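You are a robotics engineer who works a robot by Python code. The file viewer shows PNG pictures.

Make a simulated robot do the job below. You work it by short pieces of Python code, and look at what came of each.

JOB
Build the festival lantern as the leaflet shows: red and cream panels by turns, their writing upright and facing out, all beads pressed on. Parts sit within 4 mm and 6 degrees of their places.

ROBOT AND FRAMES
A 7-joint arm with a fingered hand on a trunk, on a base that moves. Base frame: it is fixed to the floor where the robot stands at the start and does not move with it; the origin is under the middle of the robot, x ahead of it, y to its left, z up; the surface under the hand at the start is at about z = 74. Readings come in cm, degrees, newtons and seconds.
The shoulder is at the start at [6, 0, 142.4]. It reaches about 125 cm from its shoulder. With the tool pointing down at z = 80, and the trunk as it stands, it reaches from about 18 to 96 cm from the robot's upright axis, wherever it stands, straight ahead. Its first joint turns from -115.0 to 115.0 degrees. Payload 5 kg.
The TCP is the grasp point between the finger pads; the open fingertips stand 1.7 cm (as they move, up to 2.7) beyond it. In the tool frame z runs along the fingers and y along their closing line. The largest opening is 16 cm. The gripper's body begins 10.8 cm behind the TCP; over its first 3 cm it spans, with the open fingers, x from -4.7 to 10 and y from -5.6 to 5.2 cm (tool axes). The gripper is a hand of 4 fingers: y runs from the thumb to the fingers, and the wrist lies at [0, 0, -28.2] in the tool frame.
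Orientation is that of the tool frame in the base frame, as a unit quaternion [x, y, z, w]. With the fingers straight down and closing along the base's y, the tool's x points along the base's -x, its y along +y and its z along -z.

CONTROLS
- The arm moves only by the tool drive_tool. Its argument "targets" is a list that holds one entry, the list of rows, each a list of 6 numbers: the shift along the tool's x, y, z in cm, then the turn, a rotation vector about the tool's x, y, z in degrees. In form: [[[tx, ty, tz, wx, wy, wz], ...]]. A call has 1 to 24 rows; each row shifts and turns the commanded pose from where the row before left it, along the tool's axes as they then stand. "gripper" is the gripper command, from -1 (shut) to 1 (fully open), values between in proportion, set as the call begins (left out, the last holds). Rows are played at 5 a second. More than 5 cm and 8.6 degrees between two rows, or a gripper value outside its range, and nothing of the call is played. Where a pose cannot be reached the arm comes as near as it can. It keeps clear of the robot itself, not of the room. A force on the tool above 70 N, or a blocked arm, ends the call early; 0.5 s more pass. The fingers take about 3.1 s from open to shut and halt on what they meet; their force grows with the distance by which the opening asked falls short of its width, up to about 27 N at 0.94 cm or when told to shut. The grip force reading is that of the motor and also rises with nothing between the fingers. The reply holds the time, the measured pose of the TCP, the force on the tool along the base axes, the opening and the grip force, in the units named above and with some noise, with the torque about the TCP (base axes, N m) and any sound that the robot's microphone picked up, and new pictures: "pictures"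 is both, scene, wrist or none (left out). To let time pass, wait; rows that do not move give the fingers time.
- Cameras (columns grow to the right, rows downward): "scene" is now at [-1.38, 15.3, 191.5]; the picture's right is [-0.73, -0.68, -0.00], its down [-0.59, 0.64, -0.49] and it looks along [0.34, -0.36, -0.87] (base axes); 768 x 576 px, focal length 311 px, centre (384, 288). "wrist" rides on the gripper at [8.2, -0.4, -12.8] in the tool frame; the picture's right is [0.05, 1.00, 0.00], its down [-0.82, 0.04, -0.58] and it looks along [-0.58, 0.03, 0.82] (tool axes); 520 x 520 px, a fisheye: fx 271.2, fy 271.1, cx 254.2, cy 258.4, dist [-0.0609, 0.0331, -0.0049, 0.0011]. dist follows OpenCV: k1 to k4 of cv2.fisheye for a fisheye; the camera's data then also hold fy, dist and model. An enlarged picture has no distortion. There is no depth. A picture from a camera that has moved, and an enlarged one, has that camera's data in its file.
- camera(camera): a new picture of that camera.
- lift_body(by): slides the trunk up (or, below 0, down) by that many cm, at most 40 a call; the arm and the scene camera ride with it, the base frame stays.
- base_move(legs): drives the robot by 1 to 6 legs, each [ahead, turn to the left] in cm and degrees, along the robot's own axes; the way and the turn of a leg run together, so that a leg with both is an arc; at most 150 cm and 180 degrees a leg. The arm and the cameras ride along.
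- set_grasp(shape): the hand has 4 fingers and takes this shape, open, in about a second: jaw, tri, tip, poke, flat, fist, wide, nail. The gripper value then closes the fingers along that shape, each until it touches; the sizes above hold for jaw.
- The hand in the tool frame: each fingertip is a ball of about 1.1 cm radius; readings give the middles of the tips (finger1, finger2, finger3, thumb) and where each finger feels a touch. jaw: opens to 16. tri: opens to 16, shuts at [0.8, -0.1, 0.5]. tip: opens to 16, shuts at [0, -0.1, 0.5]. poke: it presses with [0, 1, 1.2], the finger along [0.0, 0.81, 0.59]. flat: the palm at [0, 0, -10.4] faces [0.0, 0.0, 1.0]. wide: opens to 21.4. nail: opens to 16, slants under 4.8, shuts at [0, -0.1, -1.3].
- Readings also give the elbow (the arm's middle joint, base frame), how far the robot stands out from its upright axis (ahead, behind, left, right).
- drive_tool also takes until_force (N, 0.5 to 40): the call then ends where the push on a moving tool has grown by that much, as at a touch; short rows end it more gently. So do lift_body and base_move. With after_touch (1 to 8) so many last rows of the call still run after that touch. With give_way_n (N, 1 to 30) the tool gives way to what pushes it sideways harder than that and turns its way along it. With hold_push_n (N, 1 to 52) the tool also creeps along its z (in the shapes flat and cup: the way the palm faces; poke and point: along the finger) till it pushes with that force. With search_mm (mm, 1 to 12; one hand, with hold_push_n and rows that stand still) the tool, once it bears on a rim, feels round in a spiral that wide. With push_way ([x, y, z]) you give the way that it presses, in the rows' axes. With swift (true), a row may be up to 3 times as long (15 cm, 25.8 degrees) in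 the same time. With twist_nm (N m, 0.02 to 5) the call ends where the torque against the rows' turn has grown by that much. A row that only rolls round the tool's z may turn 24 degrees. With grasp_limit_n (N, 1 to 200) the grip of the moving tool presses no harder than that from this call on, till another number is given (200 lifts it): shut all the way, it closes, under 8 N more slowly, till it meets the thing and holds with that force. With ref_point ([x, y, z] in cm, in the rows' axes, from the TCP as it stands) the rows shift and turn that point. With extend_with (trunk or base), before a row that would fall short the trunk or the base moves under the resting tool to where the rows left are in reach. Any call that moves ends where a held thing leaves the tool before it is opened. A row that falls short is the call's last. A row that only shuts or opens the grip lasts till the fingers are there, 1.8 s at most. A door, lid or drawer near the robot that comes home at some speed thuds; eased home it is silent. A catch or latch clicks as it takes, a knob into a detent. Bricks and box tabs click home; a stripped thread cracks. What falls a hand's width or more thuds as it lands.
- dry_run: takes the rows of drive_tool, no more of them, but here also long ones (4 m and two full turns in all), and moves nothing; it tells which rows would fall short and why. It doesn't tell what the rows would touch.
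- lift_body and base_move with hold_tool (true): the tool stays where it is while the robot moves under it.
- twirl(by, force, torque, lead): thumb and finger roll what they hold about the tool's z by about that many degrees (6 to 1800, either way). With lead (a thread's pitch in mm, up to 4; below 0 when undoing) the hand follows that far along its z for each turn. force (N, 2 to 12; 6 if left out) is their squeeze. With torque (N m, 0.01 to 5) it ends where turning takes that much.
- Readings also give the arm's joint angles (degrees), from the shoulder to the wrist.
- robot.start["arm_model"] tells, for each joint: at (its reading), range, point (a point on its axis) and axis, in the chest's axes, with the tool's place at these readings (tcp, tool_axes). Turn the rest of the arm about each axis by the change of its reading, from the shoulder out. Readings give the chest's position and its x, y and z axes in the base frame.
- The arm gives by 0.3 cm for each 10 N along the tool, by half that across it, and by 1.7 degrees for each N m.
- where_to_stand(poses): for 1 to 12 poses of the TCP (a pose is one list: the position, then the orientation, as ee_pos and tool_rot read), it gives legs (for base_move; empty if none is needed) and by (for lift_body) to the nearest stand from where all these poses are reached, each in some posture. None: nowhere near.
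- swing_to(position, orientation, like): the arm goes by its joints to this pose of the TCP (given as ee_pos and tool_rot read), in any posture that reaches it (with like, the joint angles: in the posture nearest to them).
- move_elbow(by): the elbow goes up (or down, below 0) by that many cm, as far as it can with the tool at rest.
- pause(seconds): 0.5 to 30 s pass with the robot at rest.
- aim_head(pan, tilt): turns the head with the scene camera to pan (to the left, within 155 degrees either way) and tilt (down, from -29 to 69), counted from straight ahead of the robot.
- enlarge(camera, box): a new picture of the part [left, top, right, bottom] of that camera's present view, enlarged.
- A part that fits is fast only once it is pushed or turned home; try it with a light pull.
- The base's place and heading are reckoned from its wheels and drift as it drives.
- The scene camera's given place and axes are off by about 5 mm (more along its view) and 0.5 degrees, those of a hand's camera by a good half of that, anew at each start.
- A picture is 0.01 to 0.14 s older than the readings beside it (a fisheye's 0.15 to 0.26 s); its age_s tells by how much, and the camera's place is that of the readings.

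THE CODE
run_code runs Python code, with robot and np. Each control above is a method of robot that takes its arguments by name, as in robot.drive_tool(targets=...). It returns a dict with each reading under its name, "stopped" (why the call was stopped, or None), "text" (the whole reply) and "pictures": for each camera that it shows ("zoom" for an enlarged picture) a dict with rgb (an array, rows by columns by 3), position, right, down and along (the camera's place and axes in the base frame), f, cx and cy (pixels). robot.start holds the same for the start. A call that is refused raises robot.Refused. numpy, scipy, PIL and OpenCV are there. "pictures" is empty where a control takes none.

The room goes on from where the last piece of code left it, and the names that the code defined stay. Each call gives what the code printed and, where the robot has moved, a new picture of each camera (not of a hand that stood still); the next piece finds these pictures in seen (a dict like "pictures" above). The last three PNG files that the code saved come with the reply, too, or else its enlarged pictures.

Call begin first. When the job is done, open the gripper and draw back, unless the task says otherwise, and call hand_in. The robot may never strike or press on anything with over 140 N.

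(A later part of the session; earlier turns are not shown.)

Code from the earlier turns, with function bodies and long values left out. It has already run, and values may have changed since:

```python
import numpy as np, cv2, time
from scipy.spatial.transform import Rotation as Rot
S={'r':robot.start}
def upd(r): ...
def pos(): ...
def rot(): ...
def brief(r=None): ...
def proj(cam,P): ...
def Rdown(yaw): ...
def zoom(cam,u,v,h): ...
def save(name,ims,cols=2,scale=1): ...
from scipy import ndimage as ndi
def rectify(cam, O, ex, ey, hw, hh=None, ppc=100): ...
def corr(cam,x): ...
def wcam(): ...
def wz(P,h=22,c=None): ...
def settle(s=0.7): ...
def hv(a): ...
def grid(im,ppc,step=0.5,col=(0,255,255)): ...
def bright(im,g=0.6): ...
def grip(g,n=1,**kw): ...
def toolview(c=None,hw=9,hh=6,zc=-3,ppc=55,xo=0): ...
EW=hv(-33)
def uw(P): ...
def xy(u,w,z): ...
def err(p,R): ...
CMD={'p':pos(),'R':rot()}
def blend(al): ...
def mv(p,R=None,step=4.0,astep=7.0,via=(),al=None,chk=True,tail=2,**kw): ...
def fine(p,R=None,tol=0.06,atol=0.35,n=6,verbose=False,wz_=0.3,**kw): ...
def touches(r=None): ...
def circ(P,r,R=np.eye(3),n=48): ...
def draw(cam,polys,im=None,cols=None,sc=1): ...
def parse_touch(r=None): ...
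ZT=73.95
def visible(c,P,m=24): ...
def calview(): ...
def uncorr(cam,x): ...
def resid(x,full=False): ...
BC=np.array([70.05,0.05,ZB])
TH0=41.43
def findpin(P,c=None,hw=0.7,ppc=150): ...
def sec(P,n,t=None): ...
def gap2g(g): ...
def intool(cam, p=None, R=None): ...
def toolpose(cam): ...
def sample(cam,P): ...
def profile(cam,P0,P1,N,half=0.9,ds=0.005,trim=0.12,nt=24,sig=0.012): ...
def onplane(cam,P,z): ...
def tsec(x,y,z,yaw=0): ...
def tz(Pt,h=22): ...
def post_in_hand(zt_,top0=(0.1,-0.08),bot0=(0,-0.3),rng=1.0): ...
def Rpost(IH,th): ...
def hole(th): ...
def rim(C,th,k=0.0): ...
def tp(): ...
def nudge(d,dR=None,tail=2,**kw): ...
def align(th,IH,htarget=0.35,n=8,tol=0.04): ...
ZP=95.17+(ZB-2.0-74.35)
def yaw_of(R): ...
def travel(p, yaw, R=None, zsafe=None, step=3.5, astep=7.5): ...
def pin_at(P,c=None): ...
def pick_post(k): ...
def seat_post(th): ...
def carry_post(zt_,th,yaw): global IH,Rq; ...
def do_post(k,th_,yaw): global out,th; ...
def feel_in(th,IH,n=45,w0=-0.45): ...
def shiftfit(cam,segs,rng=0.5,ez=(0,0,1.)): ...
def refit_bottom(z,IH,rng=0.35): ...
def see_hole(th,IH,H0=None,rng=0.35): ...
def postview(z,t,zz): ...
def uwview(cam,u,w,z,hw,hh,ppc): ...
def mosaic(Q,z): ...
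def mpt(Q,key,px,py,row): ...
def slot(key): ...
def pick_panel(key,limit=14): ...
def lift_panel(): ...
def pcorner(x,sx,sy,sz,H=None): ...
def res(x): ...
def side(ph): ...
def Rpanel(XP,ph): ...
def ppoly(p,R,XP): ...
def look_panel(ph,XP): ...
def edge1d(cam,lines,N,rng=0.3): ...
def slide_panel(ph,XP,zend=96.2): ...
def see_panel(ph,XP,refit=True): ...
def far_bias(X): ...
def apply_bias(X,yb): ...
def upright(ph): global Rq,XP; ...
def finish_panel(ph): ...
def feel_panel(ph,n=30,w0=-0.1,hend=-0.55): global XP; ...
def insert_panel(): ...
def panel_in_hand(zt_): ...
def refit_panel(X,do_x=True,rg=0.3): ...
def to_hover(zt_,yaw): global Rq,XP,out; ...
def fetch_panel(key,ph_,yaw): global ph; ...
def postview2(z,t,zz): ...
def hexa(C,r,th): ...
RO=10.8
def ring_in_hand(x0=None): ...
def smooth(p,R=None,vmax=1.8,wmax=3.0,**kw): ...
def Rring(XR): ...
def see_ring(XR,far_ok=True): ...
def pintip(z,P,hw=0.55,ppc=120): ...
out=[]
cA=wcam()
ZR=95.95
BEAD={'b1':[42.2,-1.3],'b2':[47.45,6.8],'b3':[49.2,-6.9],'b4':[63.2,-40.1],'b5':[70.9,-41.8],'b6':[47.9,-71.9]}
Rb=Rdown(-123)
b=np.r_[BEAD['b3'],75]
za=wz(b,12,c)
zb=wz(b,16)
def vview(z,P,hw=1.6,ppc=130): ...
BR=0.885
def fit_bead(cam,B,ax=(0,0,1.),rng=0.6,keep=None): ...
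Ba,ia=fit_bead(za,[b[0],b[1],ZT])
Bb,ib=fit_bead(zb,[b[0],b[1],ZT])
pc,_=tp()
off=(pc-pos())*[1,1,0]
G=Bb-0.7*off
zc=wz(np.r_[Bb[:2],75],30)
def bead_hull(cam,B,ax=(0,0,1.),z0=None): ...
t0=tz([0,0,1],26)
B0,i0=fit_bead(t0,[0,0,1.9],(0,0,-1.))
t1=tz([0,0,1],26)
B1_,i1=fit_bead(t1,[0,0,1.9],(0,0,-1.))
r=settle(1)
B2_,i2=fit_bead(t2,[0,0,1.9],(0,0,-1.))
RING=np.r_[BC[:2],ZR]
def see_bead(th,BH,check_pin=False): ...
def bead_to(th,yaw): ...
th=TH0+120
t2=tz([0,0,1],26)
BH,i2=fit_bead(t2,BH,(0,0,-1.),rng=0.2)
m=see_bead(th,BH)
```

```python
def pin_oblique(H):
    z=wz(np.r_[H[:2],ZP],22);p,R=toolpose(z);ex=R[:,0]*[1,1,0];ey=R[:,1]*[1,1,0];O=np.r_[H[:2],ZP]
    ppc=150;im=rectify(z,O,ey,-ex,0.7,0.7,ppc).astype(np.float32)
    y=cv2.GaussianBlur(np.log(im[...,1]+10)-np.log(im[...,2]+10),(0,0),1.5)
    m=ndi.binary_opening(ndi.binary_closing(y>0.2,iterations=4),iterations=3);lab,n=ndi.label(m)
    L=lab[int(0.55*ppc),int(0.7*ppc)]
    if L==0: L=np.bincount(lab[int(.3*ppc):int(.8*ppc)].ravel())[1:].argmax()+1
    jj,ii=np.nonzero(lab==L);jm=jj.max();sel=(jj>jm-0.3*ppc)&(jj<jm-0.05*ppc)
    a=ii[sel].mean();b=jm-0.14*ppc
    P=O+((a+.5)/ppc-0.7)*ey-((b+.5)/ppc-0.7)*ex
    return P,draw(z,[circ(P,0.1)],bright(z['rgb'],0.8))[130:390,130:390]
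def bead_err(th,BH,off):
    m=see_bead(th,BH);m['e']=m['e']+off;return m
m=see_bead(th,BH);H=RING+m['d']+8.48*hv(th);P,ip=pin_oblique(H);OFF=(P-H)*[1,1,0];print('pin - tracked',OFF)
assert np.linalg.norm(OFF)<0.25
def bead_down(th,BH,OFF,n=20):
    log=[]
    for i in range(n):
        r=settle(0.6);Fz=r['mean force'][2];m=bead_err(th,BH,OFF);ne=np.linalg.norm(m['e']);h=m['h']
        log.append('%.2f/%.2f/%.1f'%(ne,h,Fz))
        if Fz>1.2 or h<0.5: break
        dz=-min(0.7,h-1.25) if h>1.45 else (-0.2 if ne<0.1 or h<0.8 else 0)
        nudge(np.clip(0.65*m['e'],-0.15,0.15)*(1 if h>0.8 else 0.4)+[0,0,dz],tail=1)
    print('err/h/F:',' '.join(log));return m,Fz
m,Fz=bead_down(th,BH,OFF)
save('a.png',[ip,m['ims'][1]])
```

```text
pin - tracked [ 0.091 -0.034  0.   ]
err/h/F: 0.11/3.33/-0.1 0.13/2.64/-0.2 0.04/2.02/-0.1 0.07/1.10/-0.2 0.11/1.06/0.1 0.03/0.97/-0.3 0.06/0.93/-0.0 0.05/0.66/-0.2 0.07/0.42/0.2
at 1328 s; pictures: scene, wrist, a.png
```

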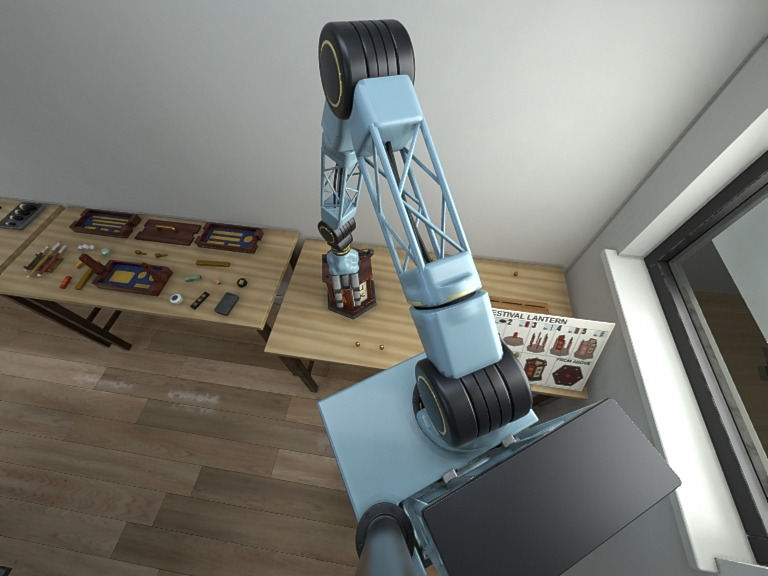

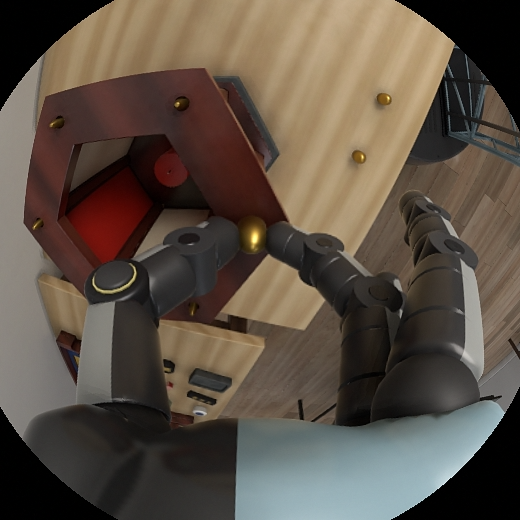

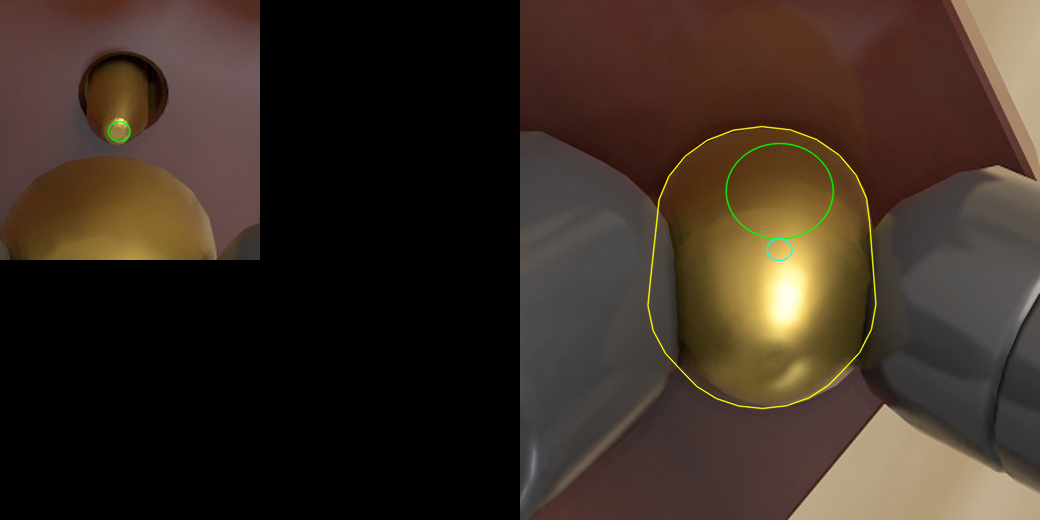

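```python
for i in range(9):
    r=nudge([0,0,-0.1],tail=1);t1=r['text'];r=settle(0.5);p,R=tp()
    print('h %.2f'%((p+R@BH)[2]-ZR),r['ee_pos'][2],r['mean force'],r['touch'],[l for l in (t1+'\n'+r['text']).split('\n') if 'sound' in l or 'click' in l])
    if r['mean force'][2]>7: break
t2=tz([0,0,1],26);B_,i2=fit_bead(t2,BH,(0,0,-1.),rng=0.3);print(B_)
save('a.png',[i2])
```

```text
h 0.31 98.21 [0.15, -0.01, 0.11] [None, [0.01, 0.83, 0.6], None, [0.02, -0.87, 0.43]] []
h 0.12 98.04 [-0.06, 0.0, 0.16] [None, [0.05, 0.86, 0.62], None, [0.11, -0.91, 0.48]] []
h 0.13 97.95 [-0.14, 0.02, 0.19] [None, [0.09, 0.84, 0.62], None, [0.01, -0.9, 0.56]] []
h 0.03 97.82 [-0.27, 0.28, -0.02] [None, [0.03, 0.78, 0.62], None, [0.1, -0.88, 0.52]] []
h 0.04 97.78 [-0.2, -0.01, 4.8] [None, [-0.03, 0.79, 0.62], None, [-0.02, -1.16, 0.93]] []
h 0.03 97.77 [-0.43, -0.33, 5.95] [None, [0.06, 0.93, 0.59], None, [0.03, -1.3, 1.06]] []
h 0.02 97.79 [-0.3, 0.03, 7.99] [None, [0.01, 0.82, 0.68], None, [-0.03, -1.43, 1.06]] []
[-0.05   0.045  1.9  ]
at 1335 s; pictures: scene, wrist, a.png
```

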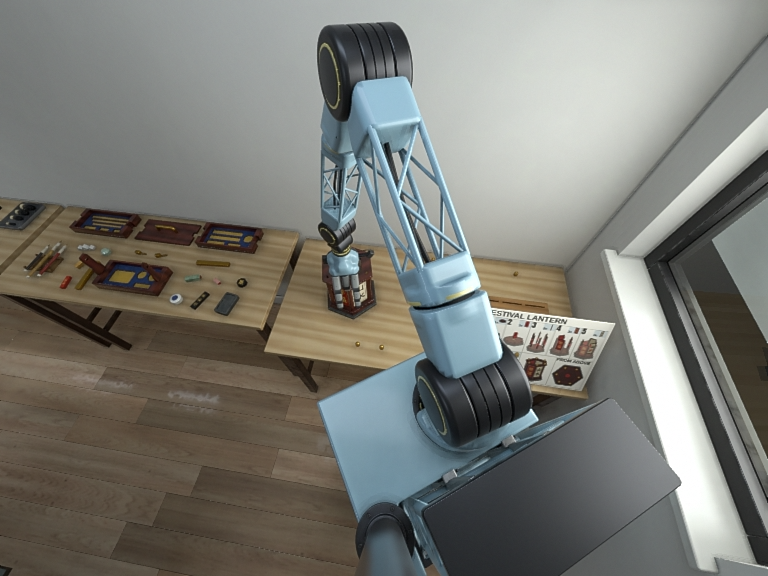

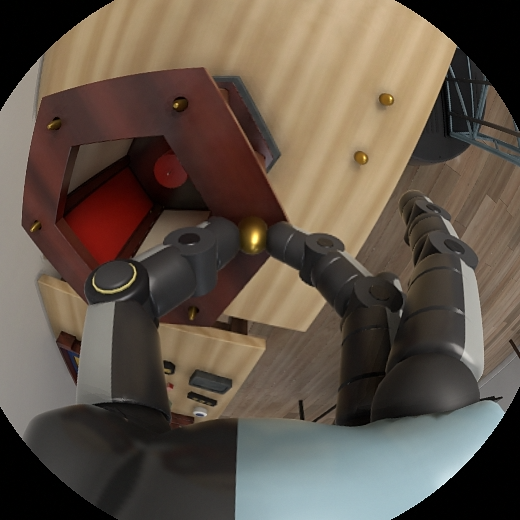

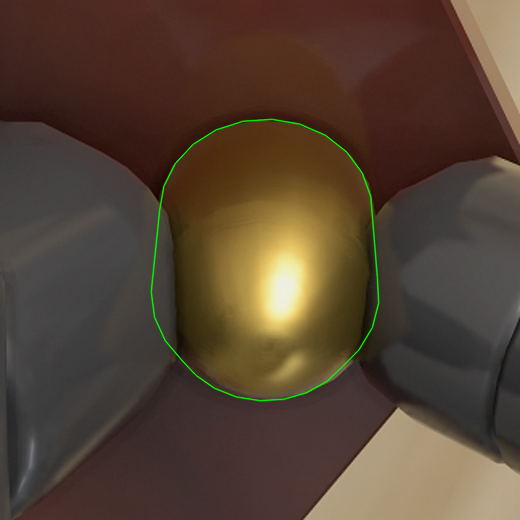

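```python
for i in range(7):
    r=nudge([0,0,0.09],tail=1);t1=r['text'];r=settle(0.8);p,R=tp()
    print('h %.2f'%((p+R@BH)[2]-ZR),r['ee_pos'][2],r['mean force'],r['touch'],[l for l in (t1+'\n'+r['text']).split('\n') if 'sound' in l or 'click' in l])
    if r['mean force'][2]<-1.2: break
t2=tz([0,0,1],26);B_,i2=fit_bead(t2,BH,(0,0,-1.),rng=0.3);print(B_)
save('a.png',[i2])
```

```text
h 0.03 97.8 [-0.16, 0.45, 5.49] [None, [-0.01, 0.89, 0.68], None, [-0.06, -1.34, 1.02]] []
h 0.04 97.81 [-0.55, -0.26, 3.13] [None, [0.04, 0.85, 0.73], None, [-0.01, -1.26, 0.92]] []
h 0.04 97.83 [0.07, 0.18, 0.91] [None, [0.01, 0.77, 0.73], None, [-0.02, -1.12, 0.68]] []
h 0.08 97.91 [0.0, -0.03, -1.04] [None, [0.05, 0.78, 0.72], None, [0.08, -0.94, 0.46]] []
h 0.14 97.96 [0.02, -0.17, -1.61] [None, [-0.02, 0.81, 0.68], None, [0.12, -0.93, 0.48]] []
[-0.02  0.01  1.9 ]
at 1342 s; pictures: scene, wrist, a.png
```

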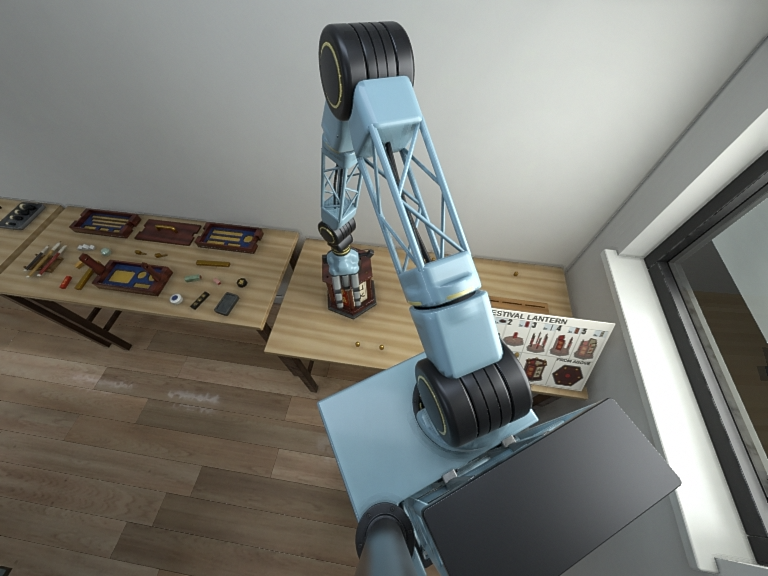

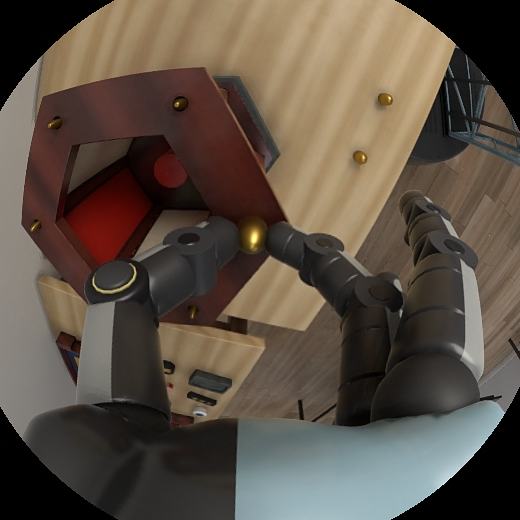

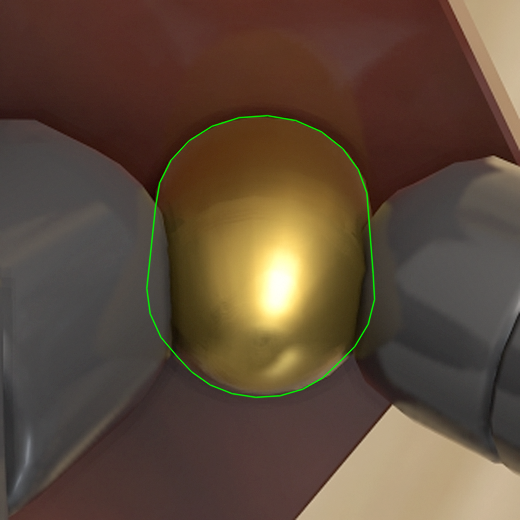

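```python
def press_release(F=8):
    for i in range(14):
        r=nudge([0,0,-0.12],tail=1);r=settle(0.5)
        if r['mean force'][2]>F: break
    p,R=tp();print('pressed h %.2f'%((p+R@BH)[2]-ZR),r['mean force'],r['touch'])
    for i in range(6):
        r=nudge([0,0,0.1],tail=1);r=settle(0.5)
        if r['mean force'][2]<2.5: break
    grip(gap2g(3.4),2);settle();nudge([0,0,4],step=1);settle()
    B=np.r_[hole(th)[:2],ZR];z=wz(B+[0,0,1],26);Bf,im=fit_bead(z,B,rng=0.3);print('bead off',(Bf-B)[:2]);return im
def pick_bead(k,yaw,gap=3.4):
    global BH
    Rb=Rdown(yaw);b=np.r_[BEAD[k],ZT]
    travel([b[0],b[1],80],yaw,zsafe=104);grip(gap2g(gap));fine([b[0],b[1],80],Rb,tol=0.2);settle()
    zb=wz(b+[0,0,1],24);Bb,ib=fit_bead(zb,b,rng=0.7);print('bead at',Bb[:2],(Bb-b)[:2])
    off=(tp()[0]-pos())*[1,1,0];G=Bb-0.7*off;G[2]=76.6
    r=mv(G,Rb,step=0.7,until_force=2.5);assert not r['stopped'];fine(G,Rb,tol=0.1)
    r=nudge([0,0,-1.2],step=0.1,until_force=2);print(r['ee_pos'],r.get('touch'));assert r['ee_pos'][2]<76.15
    for i in range(4):
        settle(0.5);B0,i0=fit_bead(tz([0,0,1],26),[0,0,1.9],(0,0,-1.),rng=0.5);print('before',B0)
        if abs(B0[0])<0.12 and abs(B0[1])<0.25: break
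        nudge(rot()@(B0*[0.8,0.8,0])+[0,0,0.03])
    r=grip(-1,3,grasp_limit_n=8);r=settle();print(r['finger_gap'],r.get('touch'),r['mean force'])
    r=nudge([0,0,1.2],step=0.3);r=settle(0.6)
    BH,i2=fit_bead(tz([0,0,1],26),[0,0,1.9],(0,0,-1.),rng=0.4);print('lifted',BH,r['finger_gap'],r.get('touch'))
    assert 1.2<r['finger_gap']<1.8 and np.abs(BH[:2]).max()<0.3
    return [ib,i2]
def place_bead(th_,yaw):
    global th,BH,OFF
    th=th_;bead_to(th,yaw)
    BH,i2=fit_bead(tz([0,0,1],26),BH,(0,0,-1.),rng=0.15)
    m=see_bead(th,BH);H=RING+m['d']+8.48*hv(th);P,ip=pin_oblique(H);OFF=(P-H)*[1,1,0];print(BH,'pin - tracked',OFF[:2]);out.append(cv2.resize(ip,(520,520)))
    assert np.linalg.norm(OFF)<0.25
    m,Fz=bead_down(th,BH,OFF);out.append(m['ims'][1])
    assert m['h']<0.5
    for i in range(10):
        r=nudge([0,0,-0.15],tail=1);r=settle(0.5)
        if r['mean force'][2]>7: break
    p,R=tp();print('down h %.2f'%((p+R@BH)[2]-ZR),r['mean force'])
    fs=[]
    for i in range(9):
        r=nudge([0,0,0.08],tail=1);r=settle(0.7);p,R=tp();h=(p+R@BH)[2]-ZR;fs.append('%.2f/%.1f'%(h,r['mean force'][2]))
        if r['mean force'][2]<-0.8 or h>0.3: break
    print('pull h/F',' '.join(fs))
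    out.append(press_release())
def do_bead(k,pyaw,th_,yaw):
    global out
    out=[]
    try:
        out+=pick_bead(k,pyaw);place_bead(th_,yaw)
    finally:
        if out: save('a.png',out,cols=5,scale=0.5)
im=press_release();save('b.png',[im],scale=0.6)
do_bead('b1',-33,TH0+60,TH0-30)
```

```text
pressed h 0.05 [0.44, 0.51, 10.86] [None, [0.06, 0.93, 0.71], None, [0.04, -1.53, 1.23]]
bead off [ 0.045 -0.06 ]
bead at [42.405 -1.385] [ 0.205 -0.085]
STOPPED stopped in row 10: the force on the tool changed by as much as was asked; the commanded pose now lies on the row's line, as far along as the tool got
[42.49, -1.42, 76.0] None
before [ 0.02 -0.03  1.9 ]
1.26 [None, [-0.01, 0.77, 0.83], None, [-0.03, -0.91, 0.47]] [0.28, 0.29, 0.71]
lifted [ 0.03 -0.05  1.9 ] 1.27 [None, [0.13, 0.75, 0.84], None, [0.03, -0.9, 0.49]]
[ 0.03 -0.06  1.9 ] pin - tracked [0.056 0.01 ]
err/h/F: 0.03/3.35/-0.1 0.11/2.82/-0.3 0.07/1.97/0.2 0.07/1.19/-0.3 0.12/0.97/0.2 0.08/0.79/0.0 0.06/0.71/-0.2 0.07/0.59/-0.3 0.06/0.34/-0.0
down h -0.02 [-0.03, 0.3, 7.63]
pull h/F -0.02/7.6 -0.02/7.4 -0.01/5.5 0.03/3.5 0.05/0.9 0.08/-1.7
pressed h 0.03 [0.76, -0.54, 10.17] [None, [0.0, 0.79, 0.7], None, [0.17, -1.38, 0.94]]
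bead off [ 0.2   -0.015]
at 1427 s; pictures: scene, wrist, b.png, a.png
```

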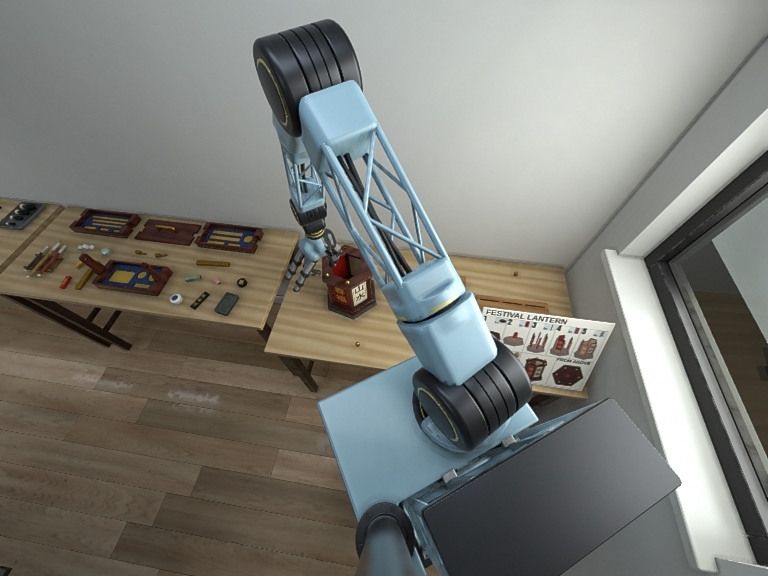

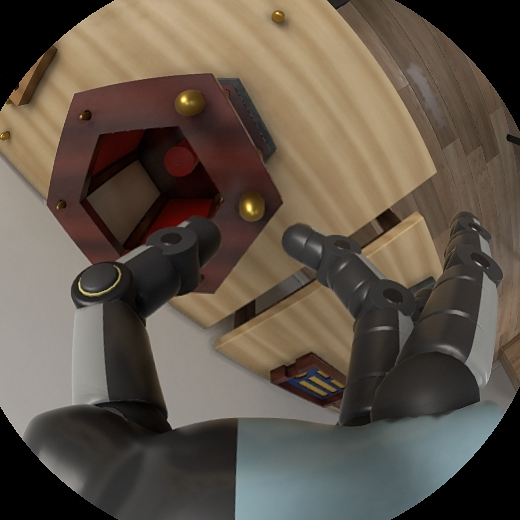

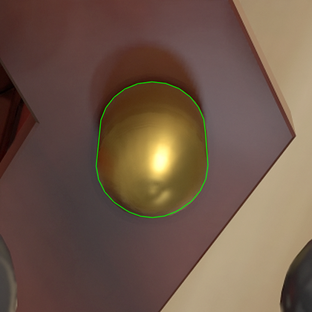

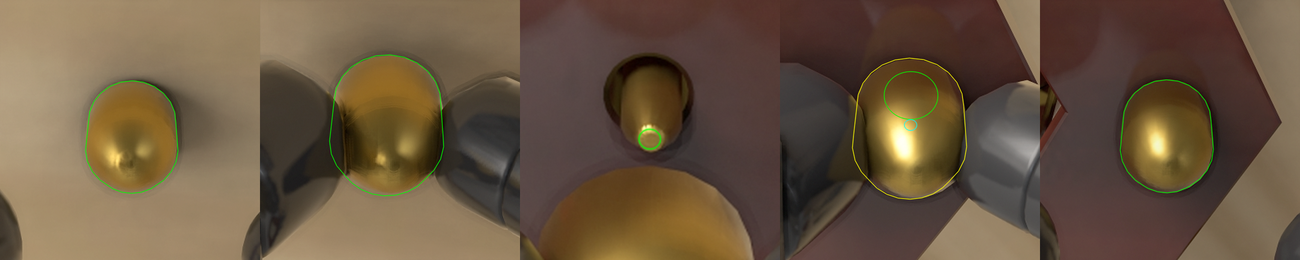

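```python
do_bead('b2',-33,TH0,TH0-90)
travel(xy(3,80,100),-33,zsafe=104);settle()
cA=wcam();za=wz(xy(2,80,74),60,cA)
save('b.png',[grid(bright(uwview(za,2,80,75,7,8,50),0.8),50,1.0)]);print(uw(cA['position']))
```

```text
bead at [47.735  6.635] [ 0.285 -0.165]
STOPPED stopped in row 10: the force on the tool changed by as much as was asked; the commanded pose now lies on the row's line, as far along as the tool got
[47.74, 6.63, 76.0] [None, None, None, [-0.39, -3.31, 1.88]]
before [-0.05  -0.045  1.9  ]
1.35 [None, [-0.01, 0.8, 0.69], None, [-0.11, -0.91, 0.42]] [0.0, 0.09, -0.1]
lifted [-0.07  -0.015  1.9  ] 1.35 [None, [-0.02, 0.81, 0.71], None, [-0.15, -0.84, 0.54]]
[-0.07 -0.02  1.9 ] pin - tracked [ 0.35  -0.398]
Traceback (most recent call last):
  File "code107", line 2, in <module>
    do_bead('b2',-33,TH0,TH0-90)
    ~~~~~~~^^^^^^^^^^^^^^^^^^^^^
  File "code106", line 51, in do_bead
    out+=pick_bead(k,pyaw);place_bead(th_,yaw)
                           ~~~~~~~~~~^^^^^^^^^
  File "code106", line 34, in place_bead
    assert np.linalg.norm(OFF)<0.25
           ^^^^^^^^^^^^^^^^^^^^^^^^
AssertionError
at 1452 s; pictures: scene, wrist, a.png
```

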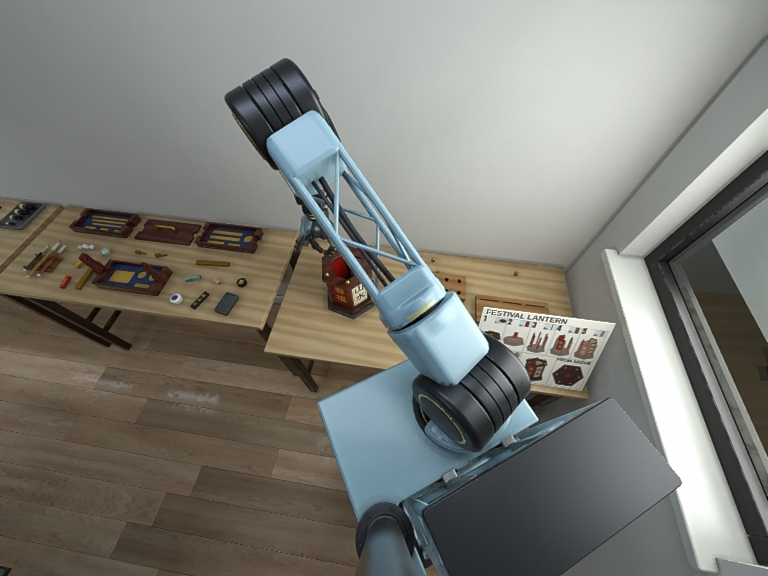

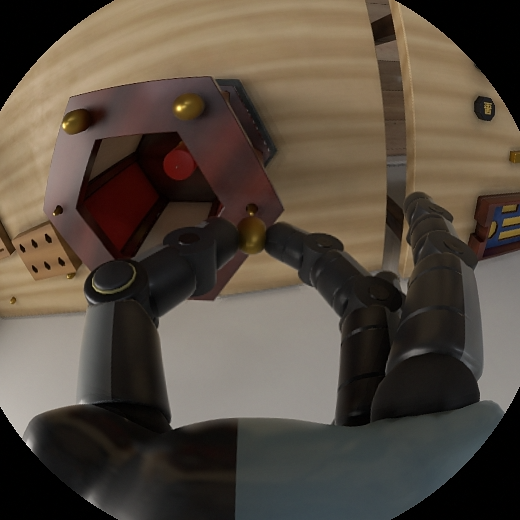

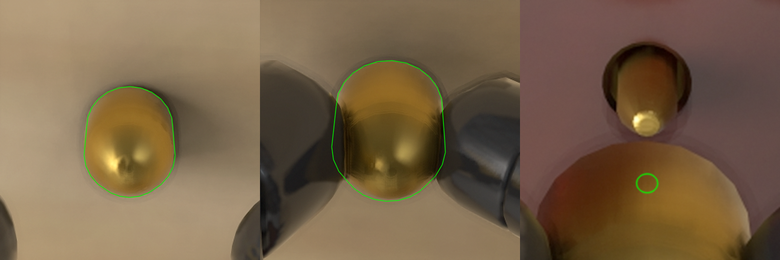

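```python
def bead_to(th,yaw,Rq=None,ax=None):
    Rq=Rdown(yaw) if Rq is None else Rq;pt=np.r_[hole(th)[:2],ZR+4.1]-Rq@BH
    if np.linalg.norm((pt-CMD['p'])[:2])>3:
        nudge([0,0,4],step=1.5);travel(pt+[0,0,2],yaw,Rq,zsafe=104.5)
    mv(pt,Rq,step=1);fine(pt,Rq,tol=0.12);settle()
out=[]
try: place_bead(TH0,TH0-90)
finally: save('a.png',out,cols=5,scale=0.5)
travel(xy(3,80,100),-33,zsafe=104);settle()
cA=wcam();za=wz(xy(2,80,74),60,cA)
save('b.png',[grid(bright(uwview(za,2,80,75,7,9,45),0.8),45,1.0)]);print(uw(cA['position']))
```

```text
[-0.075 -0.015  1.9  ] pin - tracked [-0.089  0.015]
err/h/F: 0.15/4.02/0.2 0.05/3.28/0.4 0.08/2.71/-0.5 0.07/1.94/-0.2 0.04/1.23/0.1 0.09/0.94/-0.1 0.06/0.78/0.0 0.06/0.55/0.1 0.08/0.39/-0.2
down h 0.05 [-0.58, -0.56, 7.9]
pull h/F 0.03/5.6 0.02/3.0 0.04/0.8 0.01/0.4 0.09/-0.2 0.09/-0.1 0.28/0.0 0.38/0.1
pressed h -0.04 [-0.86, -0.36, 9.88] [None, [-0.01, 0.94, 0.82], None, [-0.02, -1.43, 1.06]]
bead off [ 0.035 -0.01 ]
[  2.758  72.176 112.181]
at 1503 s; pictures: scene, wrist, a.png, b.png
```

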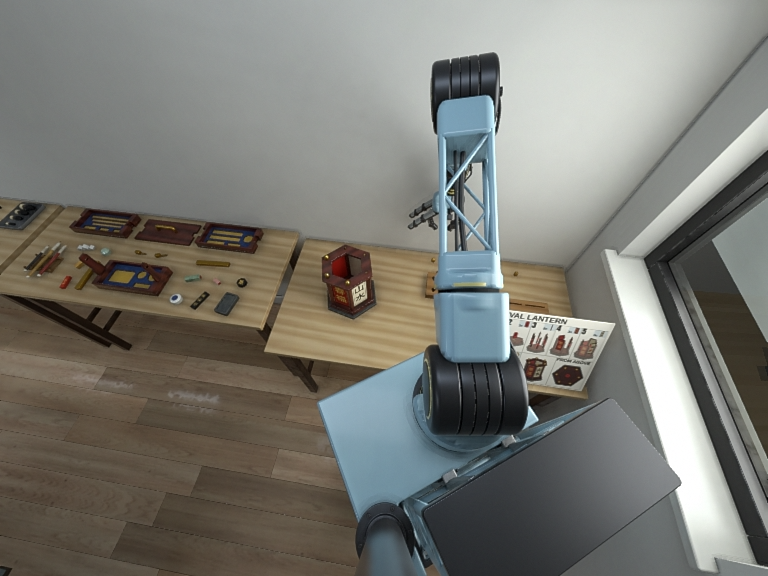

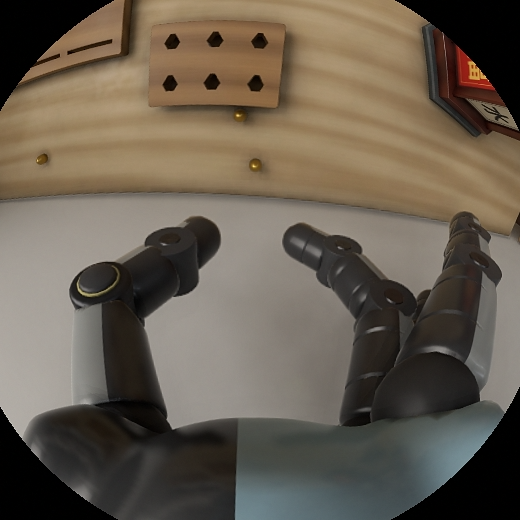

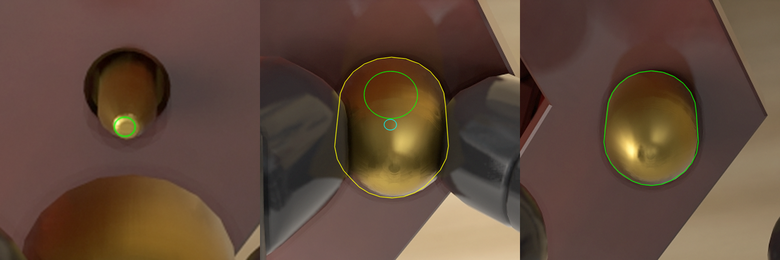

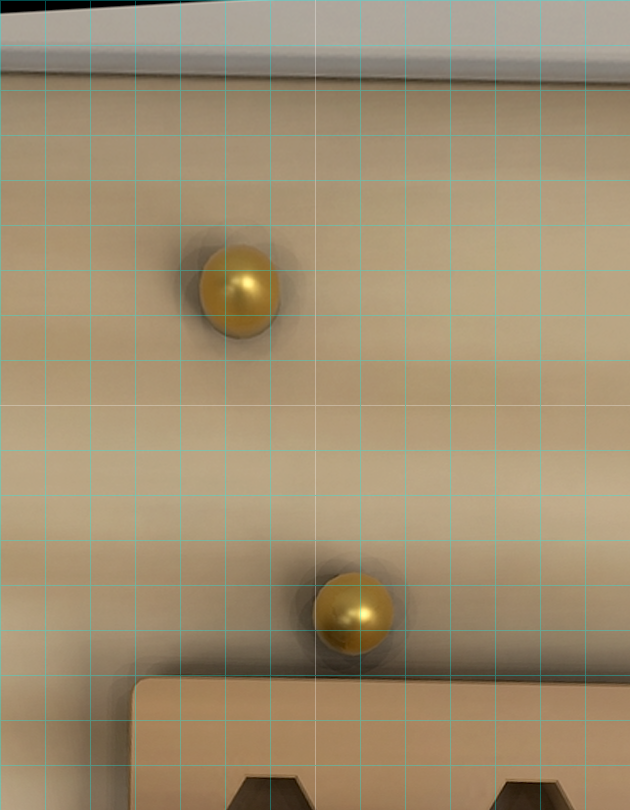

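```python
BEAD['b4']=list(xy(1.15,75.3,0)[:2]);BEAD['b5']=list(xy(3.65,82.5,0)[:2])
TILT=0.
def Rt_(yaw): return Rdown(yaw)@Rot.from_euler('y',TILT,degrees=True).as_matrix()
def axt(): return Rt_(0).T@np.array([0,0,1.])
def pick_bead(k,yaw,gap=3.4,bias=0.0):
    global BH
    Rb=Rt_(yaw);b=np.r_[BEAD[k],ZT];ax=axt();B00=np.array([0,0,0.55])-1.35*ax
    travel([b[0],b[1],80.5],yaw,Rb,zsafe=104);grip(gap2g(gap));fine([b[0],b[1],80.5],Rb,tol=0.2);settle()
    zb=wz(b+[0,0,1],24);Bb,ib=fit_bead(zb,b,rng=0.6);print('bead at',Bb[:2],(Bb-b)[:2]);out.append(ib)
    off=(tp()[0]-pos())*[1,1,0];G=Bb-0.7*off+bias*EW-(Rb@B00)*[1,1,0];G[2]=76.6
    fine([G[0],G[1],80],Rb,tol=0.08)
    r=mv(G,Rb,step=0.4,until_force=2.0);assert not r['stopped'];fine(G,Rb,tol=0.1)
    r=nudge([0,0,-1.2],step=0.1,until_force=2);print(r['ee_pos'],r.get('touch'));assert r['ee_pos'][2]<76.15
    for i in range(4):
        settle(0.5);B0,i0=fit_bead(tz([0,0,1],26),B00,ax,rng=0.5);d=B0-B00-[bias,0,0];print('before',B0-B00)
        if abs(d[0])<0.12 and abs(d[1])<0.25: break
        nudge((rot()@(d*[0.8,0.8,0]))*[1,1,0]+[0,0,0.03])
    r=grip(-1,3,grasp_limit_n=8);r=settle();print(r['finger_gap'],r.get('touch'),r['mean force'])
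    r=nudge([0,0,1.2],step=0.3);r=settle(0.6)
    BH,i2=fit_bead(tz([0,0,1],26),B00,ax,rng=0.4);print('lifted',BH,r['finger_gap'],r.get('touch'));out.append(i2)
    assert 1.15<r['finger_gap']<1.8 and np.abs((BH-B00)[:2]).max()<0.3
def place_bead(th_,yaw):
    global th,BH,OFF
    th=th_;bead_to(th,yaw,Rt_(yaw))
    BH,i2=fit_bead(tz([0,0,1],26),BH,axt(),rng=0.15)
    m=see_bead(th,BH);H=RING+m['d']+8.48*hv(th);P,ip=pin_oblique(H);OFF=(P-H)*[1,1,0];print(BH,'pin - tracked',OFF[:2]);out.append(cv2.resize(ip,(520,520)))
    assert np.linalg.norm(OFF)<0.25
    m,Fz=bead_down(th,BH,OFF);out.append(m['ims'][1])
    assert m['h']<0.5
    out.append(press_release(7))
def do_bead(k,pyaw,th_,yaw,bias=0.0):
    global out
    out=[]
    try:
        pick_bead(k,pyaw,bias=bias);place_bead(th_,yaw)
    finally:
        if out: save('a.png',out,cols=5,scale=0.5)
do_bead('b4',-34.1,TH0-60,TH0-150,bias=0.07)
```

```text
bead at [ 63.683 -40.122] [-0.095 -0.075]
STOPPED stopped in row 10: the force on the tool changed by as much as was asked; the commanded pose now lies on the row's line, as far along as the tool got
[63.79, -40.19, 75.94] [None, None, None, [0.14, -3.31, 1.88]]
before [ 0.07  -0.045  0.   ]
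1.41 [None, [-0.04, 0.8, 0.56], None, [0.01, -1.08, 0.7]] [0.08, -0.05, 0.9]
lifted [ 0.015 -0.01   1.9  ] 1.4 [None, [-0.1, 0.8, 0.6], None, [-0.1, -0.87, 0.51]]
[0.005 0.03  1.9  ] pin - tracked [-0.068 -0.044]
err/h/F: 0.20/4.14/0.2 0.09/3.38/0.4 0.10/2.71/-0.1 0.08/1.87/-0.3 0.07/1.33/0.1 0.10/1.37/-0.0 0.11/1.14/-0.4 0.02/0.98/0.1 0.05/0.94/-0.2 0.06/0.78/0.1 0.06/0.52/-0.1 0.01/0.27/-0.1
pressed h 0.07 [0.12, 0.34, 7.07] [None, [0.03, 0.8, 0.69], None, [0.04, -1.41, 1.03]]
bead off [-0.05  -0.095]
at 1561 s; pictures: scene, wrist, a.png
```

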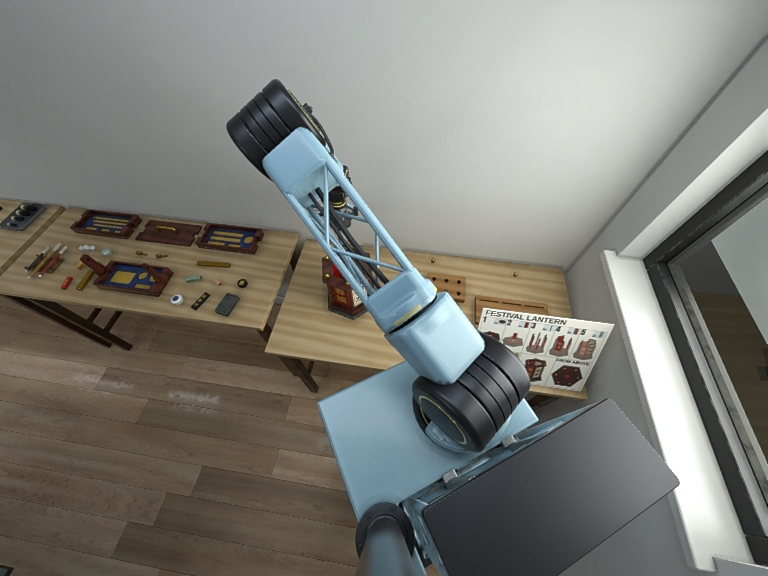

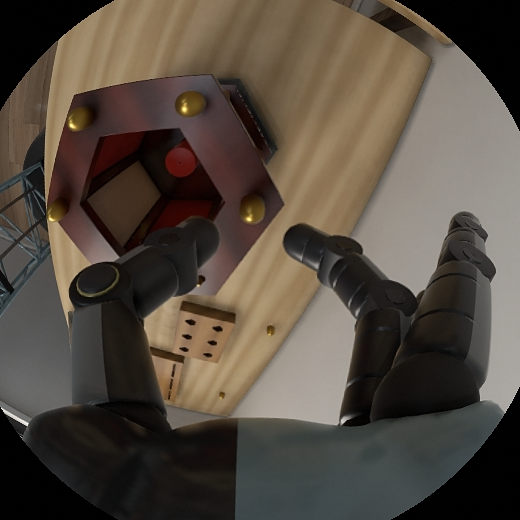

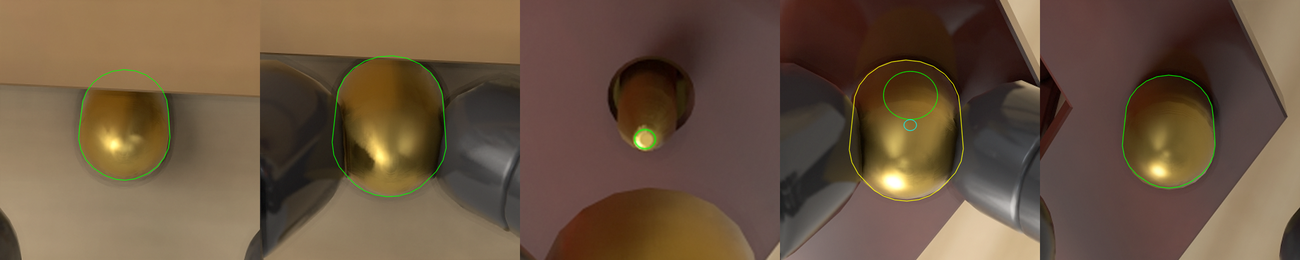

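```python
_travel=travel
def travel(p,yaw,R=None,zsafe=None,step=3.5,astep=7.5):
    p=np.array(p,float);p0=CMD['p'].copy();zs=max(p0[2],p[2]) if zsafe is None else zsafe
    if abs(yaw-S['yaw'])>25:
        if p0@EW>69:
            if zs>p0[2]+0.3: mv([p0[0],p0[1],zs],CMD['R'],step=2.5,tail=0,al=0)
            q=p0-(p0@EW-64)*EW;q[2]=zs;mv(q,CMD['R'],step=3)
        if p@EW>69:
            q=p-(p@EW-64)*EW;q[2]=zs;_travel(q,yaw,R,zs,step,astep)
    _travel(p,yaw,R,zs,step,astep)
do_bead('b6',-33,TH0-120,TH0-210)
```

```text
bead at [ 47.93  -71.915] [ 0.03  -0.015]
STOPPED stopped in row 11: the force on the tool changed by as much as was asked; the commanded pose now lies on the row's line, as far along as the tool got
[47.83, -71.77, 75.91] None
before [-0.11  -0.165  0.   ]
1.53 [None, [0.12, 0.69, 0.65], None, [-0.02, -1.33, 0.68]] [-0.39, -0.63, 2.05]
lifted [-0.09  -0.115  1.9  ] 1.53 [None, [0.1, 0.73, 0.65], None, [0.02, -1.02, 0.54]]
[-0.1  -0.11  1.9 ] pin - tracked [0.033 0.056]
err/h/F: 0.12/4.02/0.0 0.06/3.41/-0.4 0.07/2.84/-0.2 0.03/1.99/0.5 0.09/1.27/-0.1 0.06/1.02/-0.2 0.12/0.89/0.5 0.03/0.77/-0.2 0.03/0.71/0.1 0.06/0.44/0.2
pressed h -0.17 [-0.03, 0.47, 7.7] [None, [0.12, 0.71, 0.62], None, [-0.12, -1.47, 1.04]]
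bead off [0.04  0.085]
at 1633 s; pictures: scene, wrist, a.png
```

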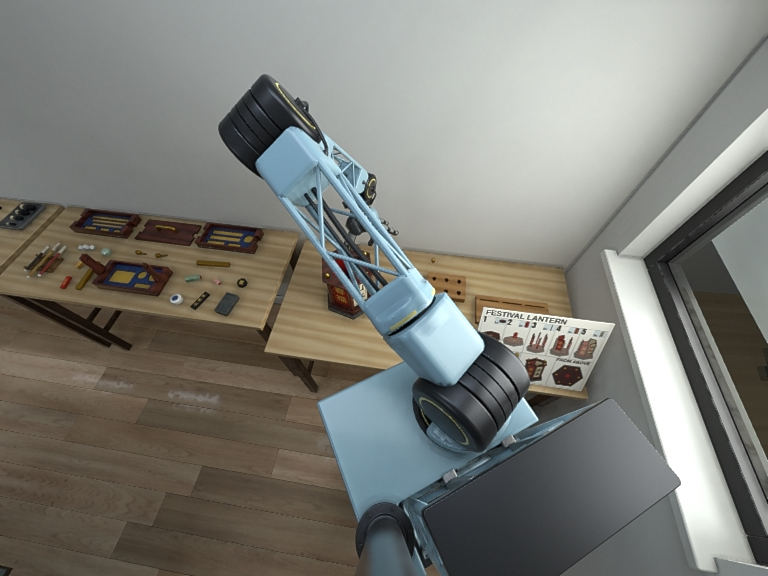

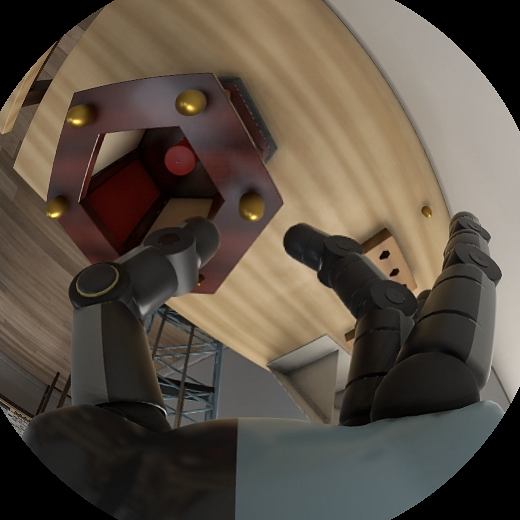

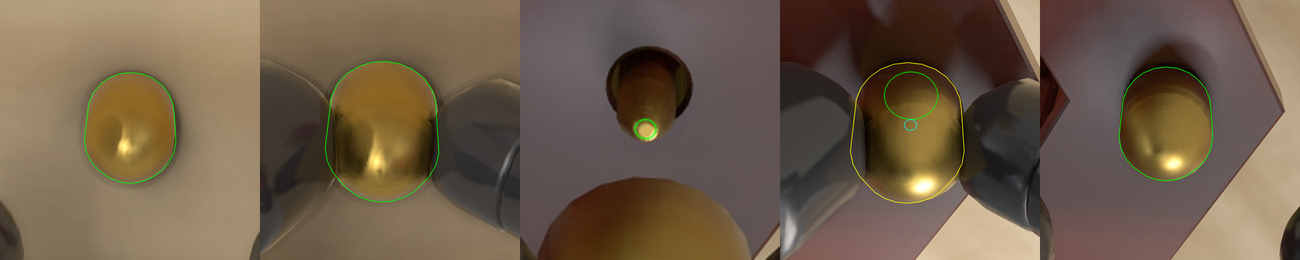

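```python
TILT=-10.;Rb=Rt_(-29);print('wrist offset toward wall',(-28*Rb[:,2])@EW)
travel(xy(3.65,76,104),-29,Rb,zsafe=104);upd(robot.move_elbow(by=15));blend(0.7)
mv(xy(3.65,76,84),Rb,step=2)
r=mv(xy(3.65,82.4,84),Rb,step=0.5,until_force=2.5);brief();print(r['joint angles'],r.get('touch'))
sc=robot.camera(camera='scene')['pictures']['scene']
u,v=proj(sc,pos()+[0,0,10])[0];zs=zoom('scene',u,v,50);save('b.png',[zs['rgb']],scale=0.7)
```

```text
wrist offset toward wall -4.8503050241424965
t 1646.2 pos [71.1, -41.82, 84.02] rot [0.247, 0.965, -0.022, 0.084] F [-0.1, 0.1, 0.2] T [-0.01, -0.02, 0.01] gap 3.65 gf 0.0 stop None
[31.5, 74.3, -2.2, 80.9, 10.4, 15.0, -103.0] None
at 1646 s; pictures: scene, wrist, b.png
```

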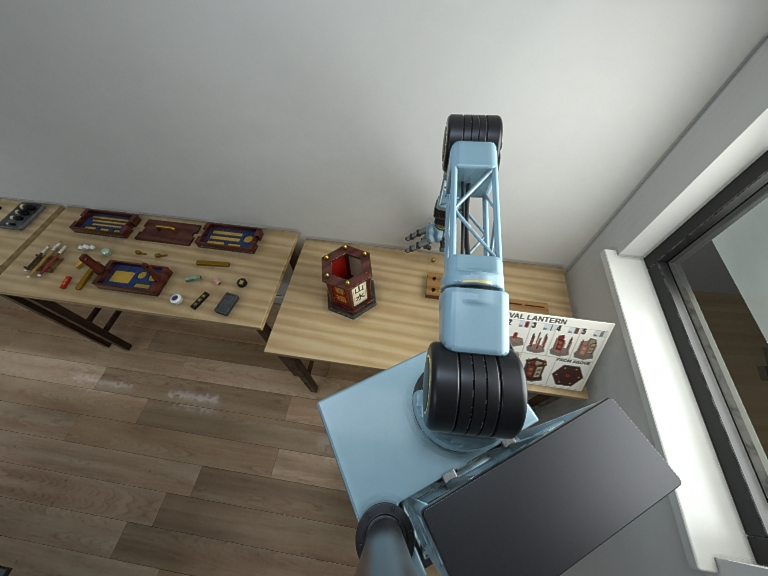

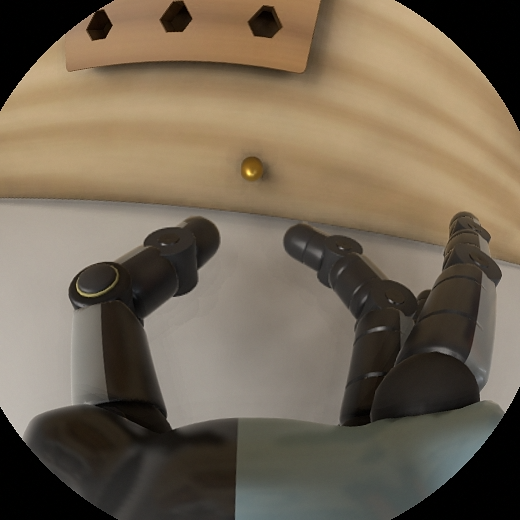

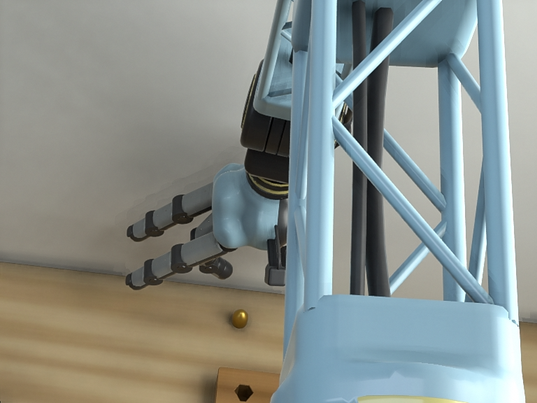

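```python
_tr=travel
def travel(p,yaw,R=None,zsafe=None,**kw): mv(p,R,step=1)
out=[]
try: pick_bead('b5',-29)
finally: travel=_tr;save('a.png',out,cols=5,scale=0.5)
mv(CMD['p']-3*EW+[0,0,4],step=1.5)
try: place_bead(TH0-180,TH0-270)
finally: save('a.png',out,cols=5,scale=0.5)
```

```text
bead at [ 71.018 -42.037] [-0.16  -0.165]
STOPPED stopped in row 9: the force on the tool changed by as much as was asked; the commanded pose now lies on the row's line, as far along as the tool got
[71.0, -41.9, 75.96] None
before [-0.06  -0.155  0.   ]
1.48 [None, [0.17, 0.58, 0.6], None, [0.05, -1.15, 0.64]] [-0.12, -0.04, 0.8]
lifted [ 0.194 -0.18   1.879] 1.48 [None, [0.12, 0.55, 0.63], None, [-0.06, -0.94, 0.49]]
[ 0.204 -0.17   1.879] pin - tracked [-0.097 -0.055]
err/h/F: 0.14/4.21/-0.0 0.21/3.45/0.1 0.37/2.92/0.3 0.08/2.05/-0.3 0.09/1.28/-0.0 0.05/1.19/0.2 0.05/0.78/-0.1 0.07/0.74/-0.1 0.11/0.61/-0.4 0.04/0.34/-0.1
pressed h 0.09 [0.27, 0.32, 8.38] [None, [0.1, 0.81, 0.82], None, [0.16, -1.46, 1.05]]
bead off [-0.1   0.04]
at 1703 s; pictures: scene, wrist, a.png
```

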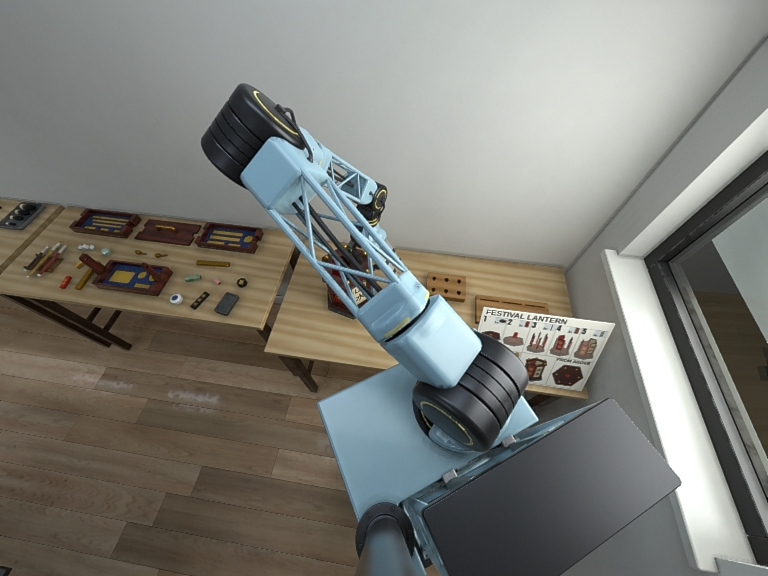

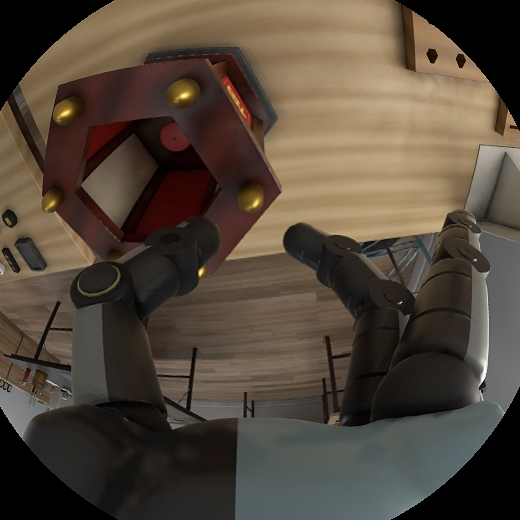

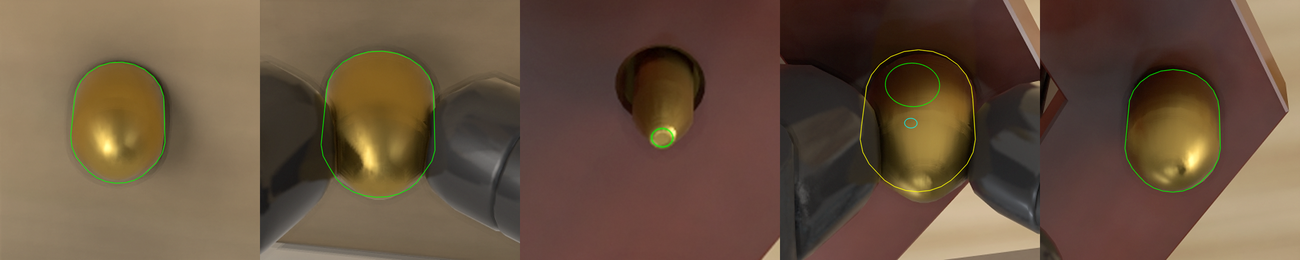

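```python
TILT=0.
import inspect
r=settle(0.5);brief();print(r['text'])
print(CMD, S['yaw'])
nudge([0,0,4],step=1)
c=robot.camera(camera='scene')['pictures']['scene']
u,v=proj(c,np.r_[BC[:2],88])[0]
z=zoom('scene',u,v,48)
save('a.png',[z['rgb']],1)
```

```text
t 1703.5 pos [63.49, -5.79, 101.84] rot [0.908, -0.409, -0.079, -0.036] F [0.0, -0.5, 0.2] T [0.0, 0.01, 0.01] gap 3.39 gf 0.0 stop None
t: 1703.5
ee_pos: [63.49, -5.79, 101.84]
tool_rot: [0.908, -0.409, -0.079, -0.036]
wrist_force: [0.0, -0.5, 0.2]
mean force: [-0.2, 0.08, -0.28]
wrist_torque: [0.0, 0.01, 0.01]
finger_gap: 3.39
grip_force: 0.0
shape: tip
fingertips: [[2.99, 12.19, -1.35], [0.0, 2.77, 0.64], [-3.01, 12.44, -1.55], [0.03, -3.05, 0.45]]
joint angles: [-24.5, 61.1, -43.3, 109.3, 64.8, 50.2, 78.9]
elbow: [48.19, 16.18, 163.87]
trunk travel left (down, up): [-77.9, 21.1]
robot x, y, heading: [0.27, -0.16, -0.0]
stands out: [73.2, 31.0, 35.0, 35.0]
chest position: [-0.0, -0.04, 142.22]
chest axes: [[1.0, 0.0, -0.0001], [0.0, 1.0, -0.0001], [0.0001, 0.0001, 1.0]]
head pan, tilt: [-25.1, 58.0]
{'p': array([ 63.418,  -5.757, 101.993]), 'R': array([[ 0.652, -0.749, -0.115],
       [-0.738, -0.662,  0.129],
       [-0.173,  0.   , -0.985]])} -228.57
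at 1705 s; pictures: scene, wrist, a.png
```

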